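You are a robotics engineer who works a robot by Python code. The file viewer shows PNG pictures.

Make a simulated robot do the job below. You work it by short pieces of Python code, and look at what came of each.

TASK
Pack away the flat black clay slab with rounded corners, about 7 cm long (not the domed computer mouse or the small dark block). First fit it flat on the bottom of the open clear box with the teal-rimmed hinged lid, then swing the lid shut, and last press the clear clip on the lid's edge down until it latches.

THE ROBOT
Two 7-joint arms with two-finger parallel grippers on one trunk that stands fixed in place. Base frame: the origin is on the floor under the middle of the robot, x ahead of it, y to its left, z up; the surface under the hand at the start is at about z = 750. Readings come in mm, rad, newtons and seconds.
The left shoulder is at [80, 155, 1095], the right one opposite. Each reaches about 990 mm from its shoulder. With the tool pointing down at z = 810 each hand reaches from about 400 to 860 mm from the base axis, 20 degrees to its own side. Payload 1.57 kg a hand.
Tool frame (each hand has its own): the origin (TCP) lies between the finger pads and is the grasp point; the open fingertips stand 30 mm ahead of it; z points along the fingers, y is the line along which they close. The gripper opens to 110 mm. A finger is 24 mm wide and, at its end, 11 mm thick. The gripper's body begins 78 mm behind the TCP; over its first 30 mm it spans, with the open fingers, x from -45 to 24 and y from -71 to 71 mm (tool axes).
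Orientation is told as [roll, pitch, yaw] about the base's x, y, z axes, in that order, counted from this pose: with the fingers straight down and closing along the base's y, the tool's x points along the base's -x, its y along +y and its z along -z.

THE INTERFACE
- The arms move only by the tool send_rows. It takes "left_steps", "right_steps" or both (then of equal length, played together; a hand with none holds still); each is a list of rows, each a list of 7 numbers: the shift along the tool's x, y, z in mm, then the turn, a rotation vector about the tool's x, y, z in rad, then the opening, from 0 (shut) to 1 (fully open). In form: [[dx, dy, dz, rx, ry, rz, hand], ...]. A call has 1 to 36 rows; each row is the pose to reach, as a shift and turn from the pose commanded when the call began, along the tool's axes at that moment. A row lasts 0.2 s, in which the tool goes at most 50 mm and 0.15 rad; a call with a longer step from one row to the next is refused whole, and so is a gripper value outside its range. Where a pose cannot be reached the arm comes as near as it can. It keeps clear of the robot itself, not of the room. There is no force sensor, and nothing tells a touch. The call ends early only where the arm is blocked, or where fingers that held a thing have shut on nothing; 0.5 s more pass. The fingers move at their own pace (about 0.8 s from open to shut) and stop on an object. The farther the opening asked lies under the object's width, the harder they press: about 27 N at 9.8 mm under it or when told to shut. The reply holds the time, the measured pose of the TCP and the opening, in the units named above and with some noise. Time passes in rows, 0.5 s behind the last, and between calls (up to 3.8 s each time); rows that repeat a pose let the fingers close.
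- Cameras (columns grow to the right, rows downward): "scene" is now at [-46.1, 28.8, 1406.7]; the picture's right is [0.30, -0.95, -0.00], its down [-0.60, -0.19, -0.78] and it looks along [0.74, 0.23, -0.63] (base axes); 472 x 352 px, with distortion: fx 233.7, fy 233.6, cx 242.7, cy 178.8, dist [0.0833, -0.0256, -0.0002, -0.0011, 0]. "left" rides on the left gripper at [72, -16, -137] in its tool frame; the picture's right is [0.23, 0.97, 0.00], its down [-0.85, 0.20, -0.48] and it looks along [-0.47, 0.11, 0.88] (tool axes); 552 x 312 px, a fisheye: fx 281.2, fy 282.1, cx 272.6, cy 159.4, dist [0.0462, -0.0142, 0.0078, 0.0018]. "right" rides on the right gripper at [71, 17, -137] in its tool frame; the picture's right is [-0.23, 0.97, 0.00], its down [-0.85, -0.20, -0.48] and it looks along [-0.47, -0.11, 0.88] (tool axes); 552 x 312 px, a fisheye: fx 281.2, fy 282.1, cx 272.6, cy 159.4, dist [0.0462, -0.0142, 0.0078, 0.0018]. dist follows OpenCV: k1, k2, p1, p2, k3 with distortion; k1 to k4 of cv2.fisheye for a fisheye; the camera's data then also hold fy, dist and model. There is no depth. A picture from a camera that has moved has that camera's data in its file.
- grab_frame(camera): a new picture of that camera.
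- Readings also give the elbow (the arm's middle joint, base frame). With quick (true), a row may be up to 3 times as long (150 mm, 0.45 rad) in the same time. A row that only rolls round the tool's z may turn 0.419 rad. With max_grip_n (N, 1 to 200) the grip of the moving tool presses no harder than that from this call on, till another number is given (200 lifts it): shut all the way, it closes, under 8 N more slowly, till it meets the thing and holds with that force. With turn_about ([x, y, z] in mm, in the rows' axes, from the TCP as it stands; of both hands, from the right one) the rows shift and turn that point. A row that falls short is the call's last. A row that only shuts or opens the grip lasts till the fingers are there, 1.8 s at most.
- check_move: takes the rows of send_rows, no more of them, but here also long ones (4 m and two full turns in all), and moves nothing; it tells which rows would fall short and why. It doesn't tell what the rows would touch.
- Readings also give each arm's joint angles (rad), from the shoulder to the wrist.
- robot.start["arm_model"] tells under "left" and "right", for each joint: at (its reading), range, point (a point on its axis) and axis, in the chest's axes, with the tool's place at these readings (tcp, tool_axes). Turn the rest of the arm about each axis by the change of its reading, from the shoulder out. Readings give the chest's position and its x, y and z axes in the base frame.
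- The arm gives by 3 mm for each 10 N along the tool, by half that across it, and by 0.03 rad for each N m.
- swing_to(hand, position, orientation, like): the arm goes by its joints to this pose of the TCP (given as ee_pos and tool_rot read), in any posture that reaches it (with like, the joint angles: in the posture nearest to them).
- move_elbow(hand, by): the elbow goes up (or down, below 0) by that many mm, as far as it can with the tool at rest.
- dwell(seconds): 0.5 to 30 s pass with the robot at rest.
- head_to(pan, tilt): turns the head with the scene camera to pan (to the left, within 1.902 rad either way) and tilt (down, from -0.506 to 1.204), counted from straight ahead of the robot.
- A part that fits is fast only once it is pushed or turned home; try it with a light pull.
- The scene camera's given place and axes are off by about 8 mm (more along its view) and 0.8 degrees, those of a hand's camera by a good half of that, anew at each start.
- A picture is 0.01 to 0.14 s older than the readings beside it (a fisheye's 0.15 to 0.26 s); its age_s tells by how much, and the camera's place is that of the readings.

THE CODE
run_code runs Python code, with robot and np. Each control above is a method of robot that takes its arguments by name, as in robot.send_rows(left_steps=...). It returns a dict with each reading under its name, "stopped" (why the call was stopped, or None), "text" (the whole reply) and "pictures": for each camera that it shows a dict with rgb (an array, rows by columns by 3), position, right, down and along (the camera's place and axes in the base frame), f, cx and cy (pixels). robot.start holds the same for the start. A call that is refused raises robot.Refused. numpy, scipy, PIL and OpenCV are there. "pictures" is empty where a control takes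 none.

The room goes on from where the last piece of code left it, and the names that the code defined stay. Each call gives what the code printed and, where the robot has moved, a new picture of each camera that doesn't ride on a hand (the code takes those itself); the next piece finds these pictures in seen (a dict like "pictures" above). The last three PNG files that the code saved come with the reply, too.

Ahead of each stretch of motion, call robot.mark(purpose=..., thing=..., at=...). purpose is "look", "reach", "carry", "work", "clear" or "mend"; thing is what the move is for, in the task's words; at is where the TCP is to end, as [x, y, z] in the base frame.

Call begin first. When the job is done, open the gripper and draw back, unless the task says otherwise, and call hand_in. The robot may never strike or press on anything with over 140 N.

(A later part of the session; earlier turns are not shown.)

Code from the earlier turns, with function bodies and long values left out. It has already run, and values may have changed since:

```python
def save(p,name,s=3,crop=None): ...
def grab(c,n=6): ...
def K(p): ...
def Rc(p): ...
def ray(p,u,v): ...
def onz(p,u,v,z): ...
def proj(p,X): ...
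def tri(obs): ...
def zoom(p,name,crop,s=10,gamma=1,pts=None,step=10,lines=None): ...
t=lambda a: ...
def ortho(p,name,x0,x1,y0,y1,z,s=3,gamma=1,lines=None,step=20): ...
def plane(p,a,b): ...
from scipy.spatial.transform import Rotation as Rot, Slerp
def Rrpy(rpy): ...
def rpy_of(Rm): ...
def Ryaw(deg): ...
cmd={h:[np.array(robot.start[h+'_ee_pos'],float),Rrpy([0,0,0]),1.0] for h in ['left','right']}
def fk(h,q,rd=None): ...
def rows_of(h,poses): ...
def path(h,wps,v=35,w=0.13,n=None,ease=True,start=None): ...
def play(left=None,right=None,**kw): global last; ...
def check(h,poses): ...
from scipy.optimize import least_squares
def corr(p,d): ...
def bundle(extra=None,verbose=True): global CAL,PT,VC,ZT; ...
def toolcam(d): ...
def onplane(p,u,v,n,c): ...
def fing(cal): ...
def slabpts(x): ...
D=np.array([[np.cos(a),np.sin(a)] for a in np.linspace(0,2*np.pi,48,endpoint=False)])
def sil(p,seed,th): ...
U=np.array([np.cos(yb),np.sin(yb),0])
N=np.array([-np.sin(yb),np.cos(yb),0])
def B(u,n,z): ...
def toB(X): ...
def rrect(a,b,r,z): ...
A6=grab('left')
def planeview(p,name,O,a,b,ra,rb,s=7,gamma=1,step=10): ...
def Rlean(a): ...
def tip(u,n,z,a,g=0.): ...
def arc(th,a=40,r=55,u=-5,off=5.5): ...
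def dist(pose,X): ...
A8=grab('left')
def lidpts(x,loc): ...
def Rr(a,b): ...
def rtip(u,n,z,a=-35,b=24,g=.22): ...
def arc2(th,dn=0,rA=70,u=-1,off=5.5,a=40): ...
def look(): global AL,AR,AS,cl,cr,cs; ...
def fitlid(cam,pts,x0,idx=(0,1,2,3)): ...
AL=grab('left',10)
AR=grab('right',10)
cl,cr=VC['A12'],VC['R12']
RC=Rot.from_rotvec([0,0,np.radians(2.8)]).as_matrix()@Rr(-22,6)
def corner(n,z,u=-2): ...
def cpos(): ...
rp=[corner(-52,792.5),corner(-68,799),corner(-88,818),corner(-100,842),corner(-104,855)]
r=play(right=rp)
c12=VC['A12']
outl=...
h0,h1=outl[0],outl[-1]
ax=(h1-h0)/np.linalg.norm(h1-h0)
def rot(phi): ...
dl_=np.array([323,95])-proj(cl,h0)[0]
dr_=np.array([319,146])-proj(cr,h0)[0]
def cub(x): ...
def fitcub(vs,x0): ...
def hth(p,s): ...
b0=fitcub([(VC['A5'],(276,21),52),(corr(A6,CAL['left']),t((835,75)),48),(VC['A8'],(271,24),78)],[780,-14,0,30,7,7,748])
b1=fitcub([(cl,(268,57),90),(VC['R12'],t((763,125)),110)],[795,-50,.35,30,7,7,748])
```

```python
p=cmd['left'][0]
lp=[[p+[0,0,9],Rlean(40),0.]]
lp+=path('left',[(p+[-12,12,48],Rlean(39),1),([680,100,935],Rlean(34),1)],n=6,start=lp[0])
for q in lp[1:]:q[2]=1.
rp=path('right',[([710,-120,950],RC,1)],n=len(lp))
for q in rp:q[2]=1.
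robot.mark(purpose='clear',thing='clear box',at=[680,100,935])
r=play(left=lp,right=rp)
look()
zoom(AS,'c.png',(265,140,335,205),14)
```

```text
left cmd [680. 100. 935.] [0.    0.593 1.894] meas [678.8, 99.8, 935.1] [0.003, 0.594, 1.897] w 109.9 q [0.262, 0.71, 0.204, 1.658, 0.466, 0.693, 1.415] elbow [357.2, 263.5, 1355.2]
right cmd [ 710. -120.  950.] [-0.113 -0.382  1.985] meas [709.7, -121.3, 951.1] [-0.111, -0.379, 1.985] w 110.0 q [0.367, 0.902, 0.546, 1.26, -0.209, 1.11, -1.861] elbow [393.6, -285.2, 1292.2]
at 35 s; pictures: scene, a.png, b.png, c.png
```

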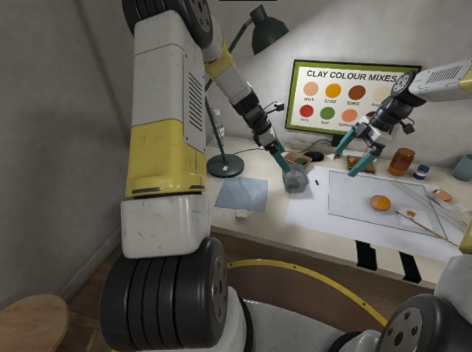

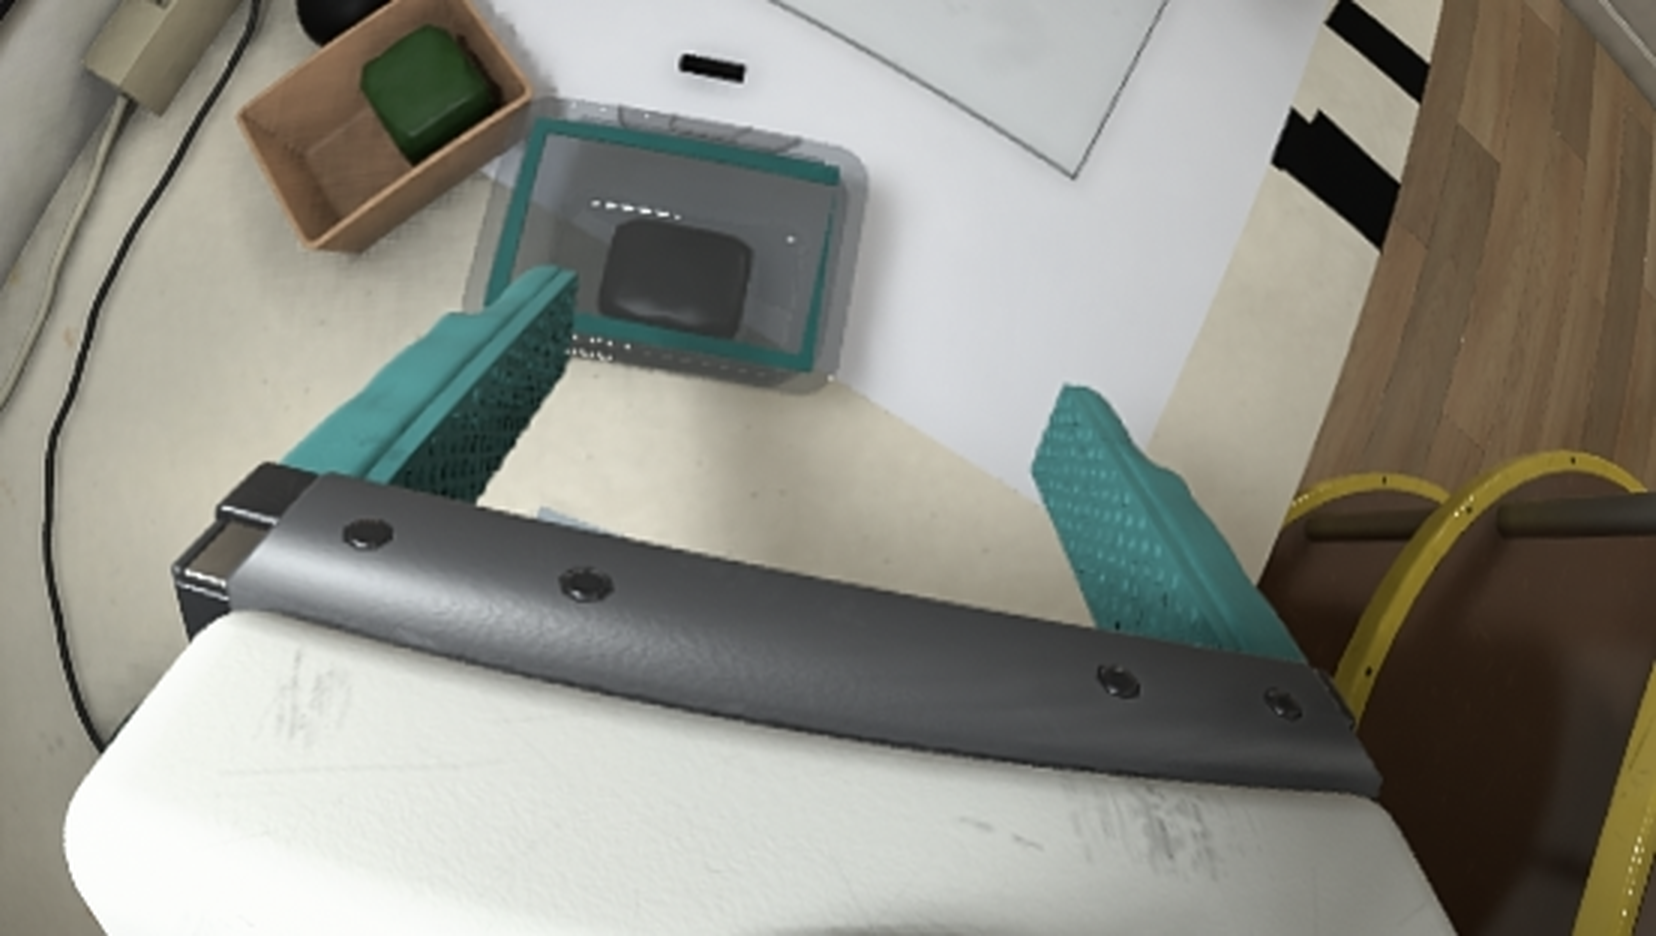

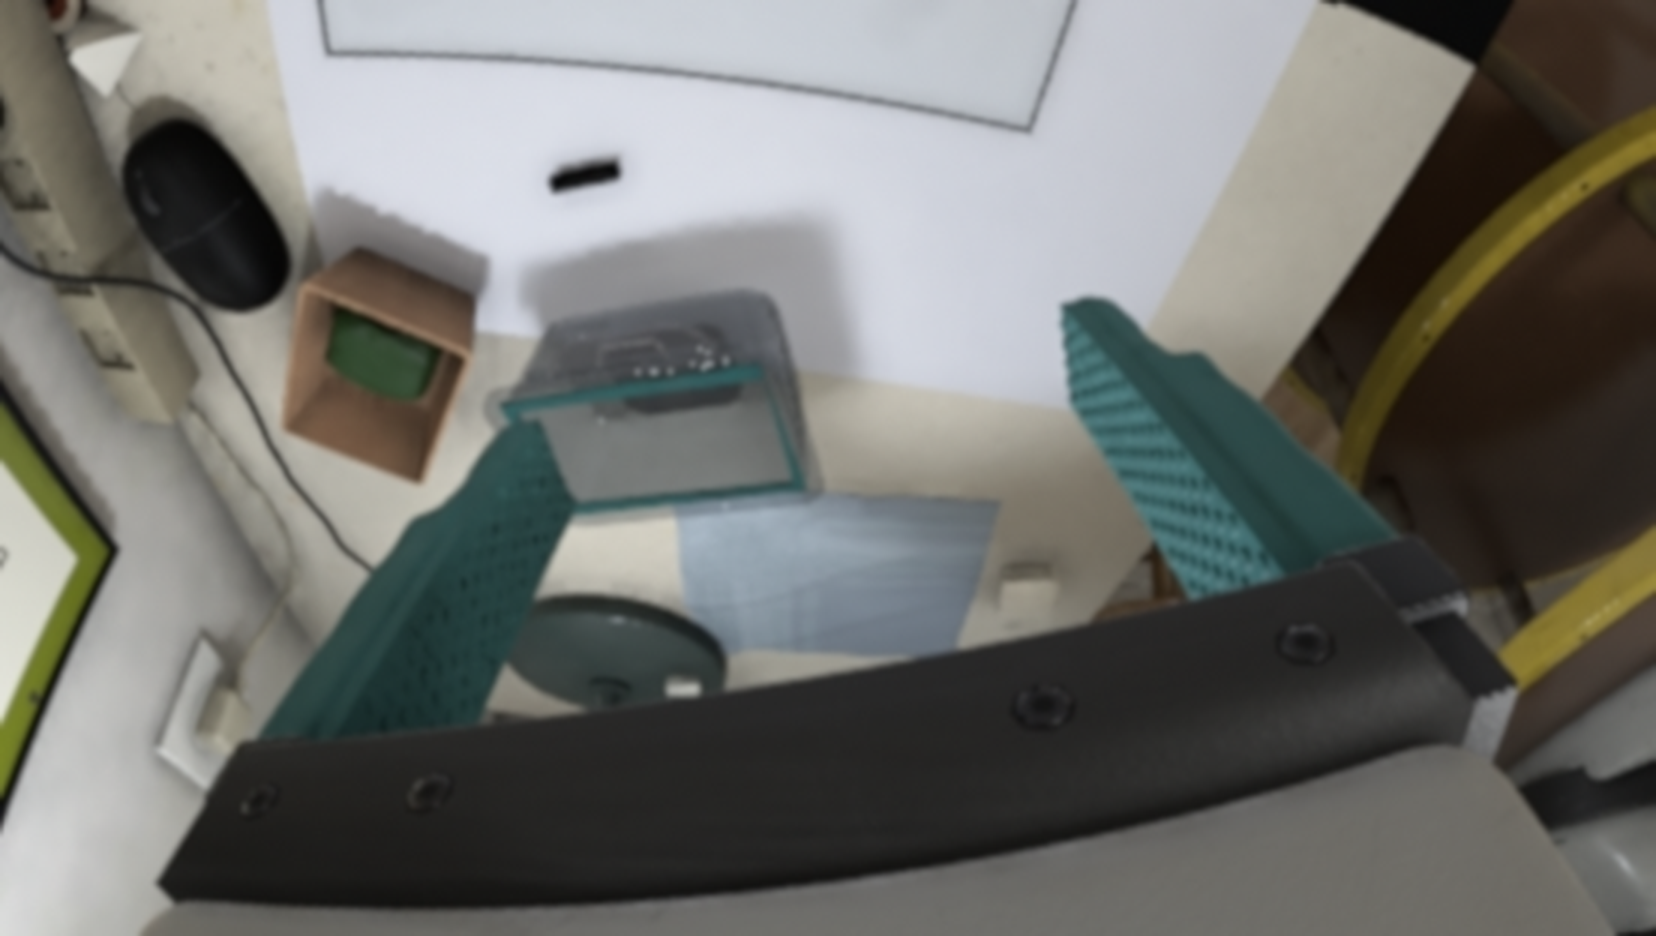

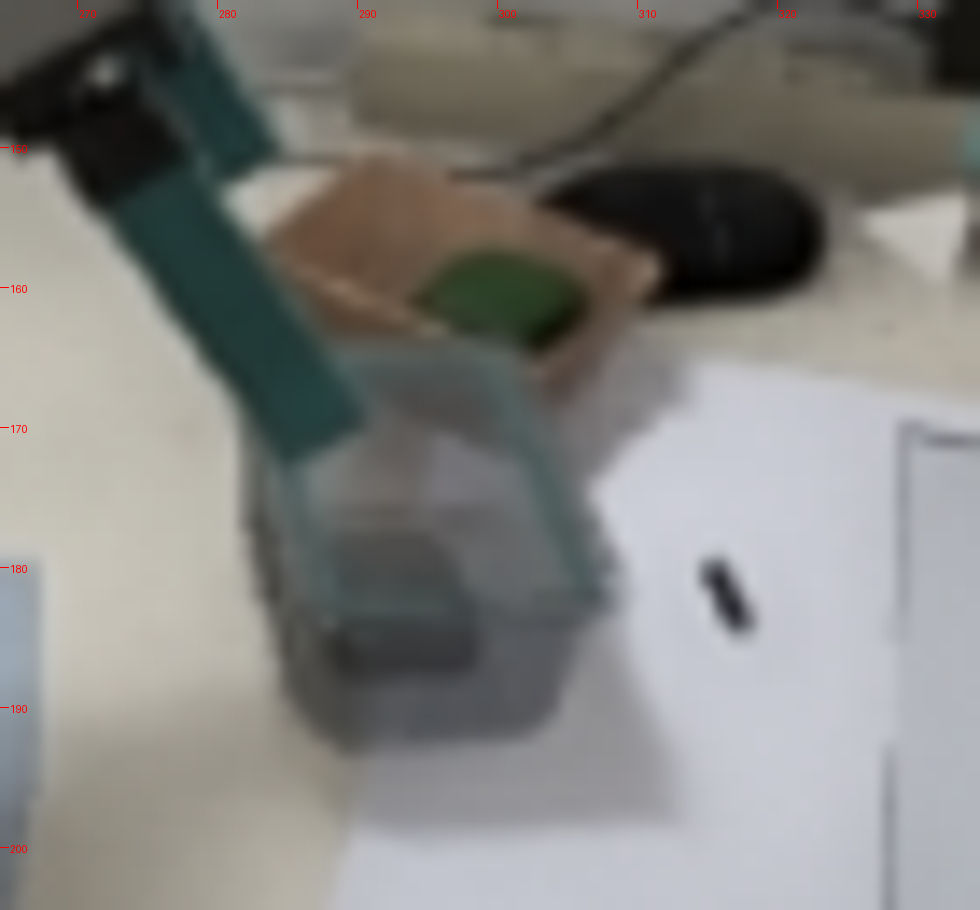

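```python
for nm,a,b in (('clip side far',(536,119),(502,407)),('clip side near',(839,167),(761,365)),('hinge side near',(810,372),(804,490))):
    X,e=tri([(cl,*t(a)),(cr,*t(b))]); print(nm,toB(X),e)
AL=grab('left',10);AR=grab('right',10)
d1=np.array(t((839,167)))-proj(cl,PT['k2'])[0]; d2=np.array(t((761,365)))-proj(cr,PT['k2'])[0]
zoom(AL,'a.png',(165,20,295,80),11,gamma=.9,lines=[proj(cl,rot(90))+d1])
zoom(AR,'b.png',(155,90,280,180),11,gamma=.9,lines=[proj(cr,rot(90))+d2])
```

```text
clip side far [ 57.499 -35.689 806.763] [array([0.3, 0.2]), array([-0.3,  0.1])]
clip side near [-56.072 -41.091 806.542] [array([0.5, 0.2]), array([-0.5, -0. ])]
hinge side near [-60.079  36.798 807.016] [array([-0.2, -0.1]), array([0.1, 0. ])]
at 35 s; pictures: a.png, b.png
```

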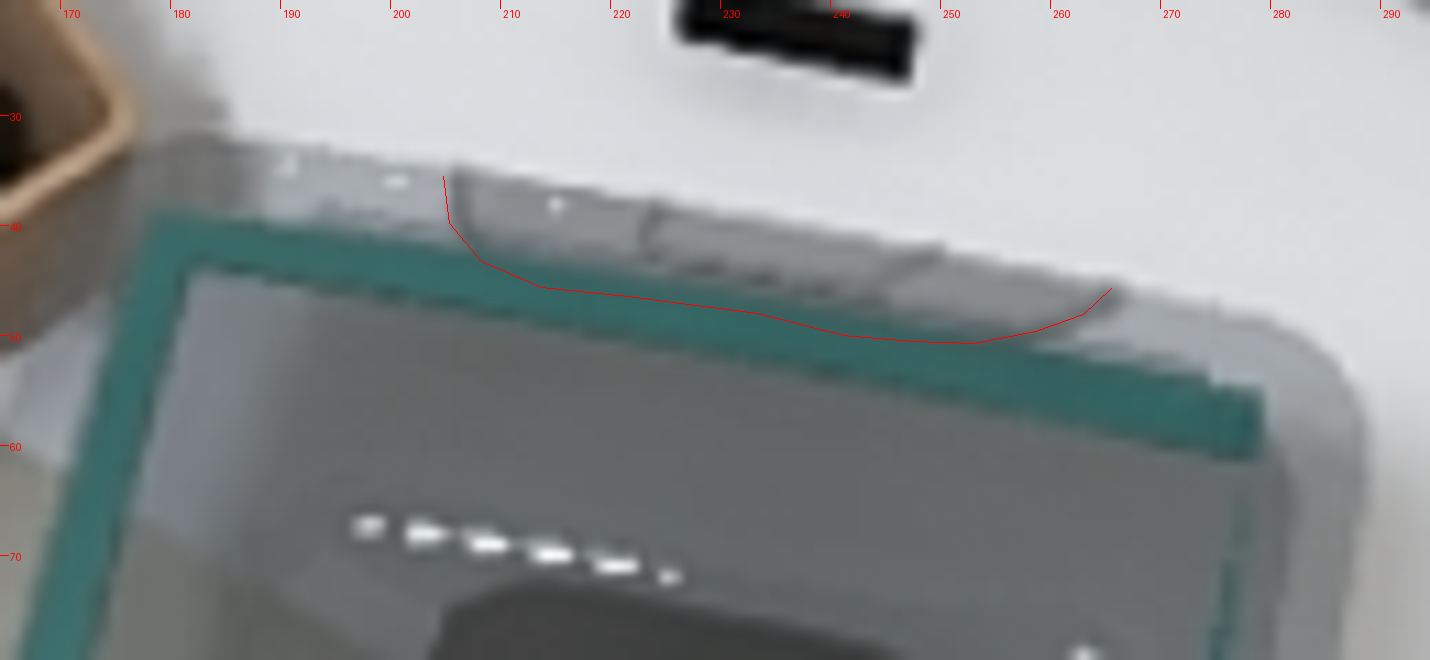

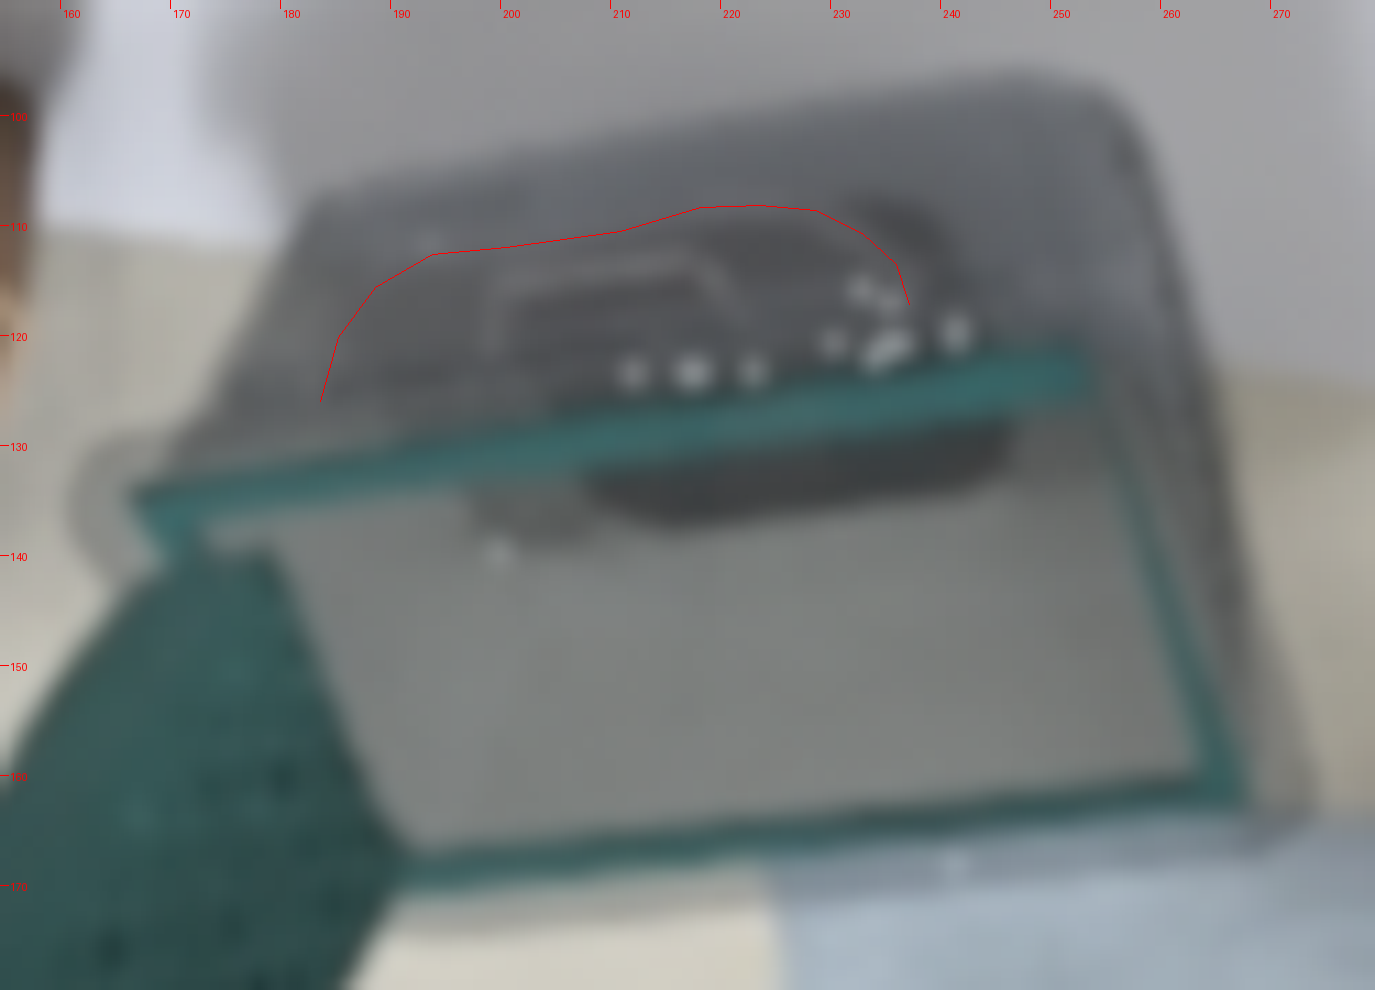

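Request:
hand_in()

```text
Handed in.
```

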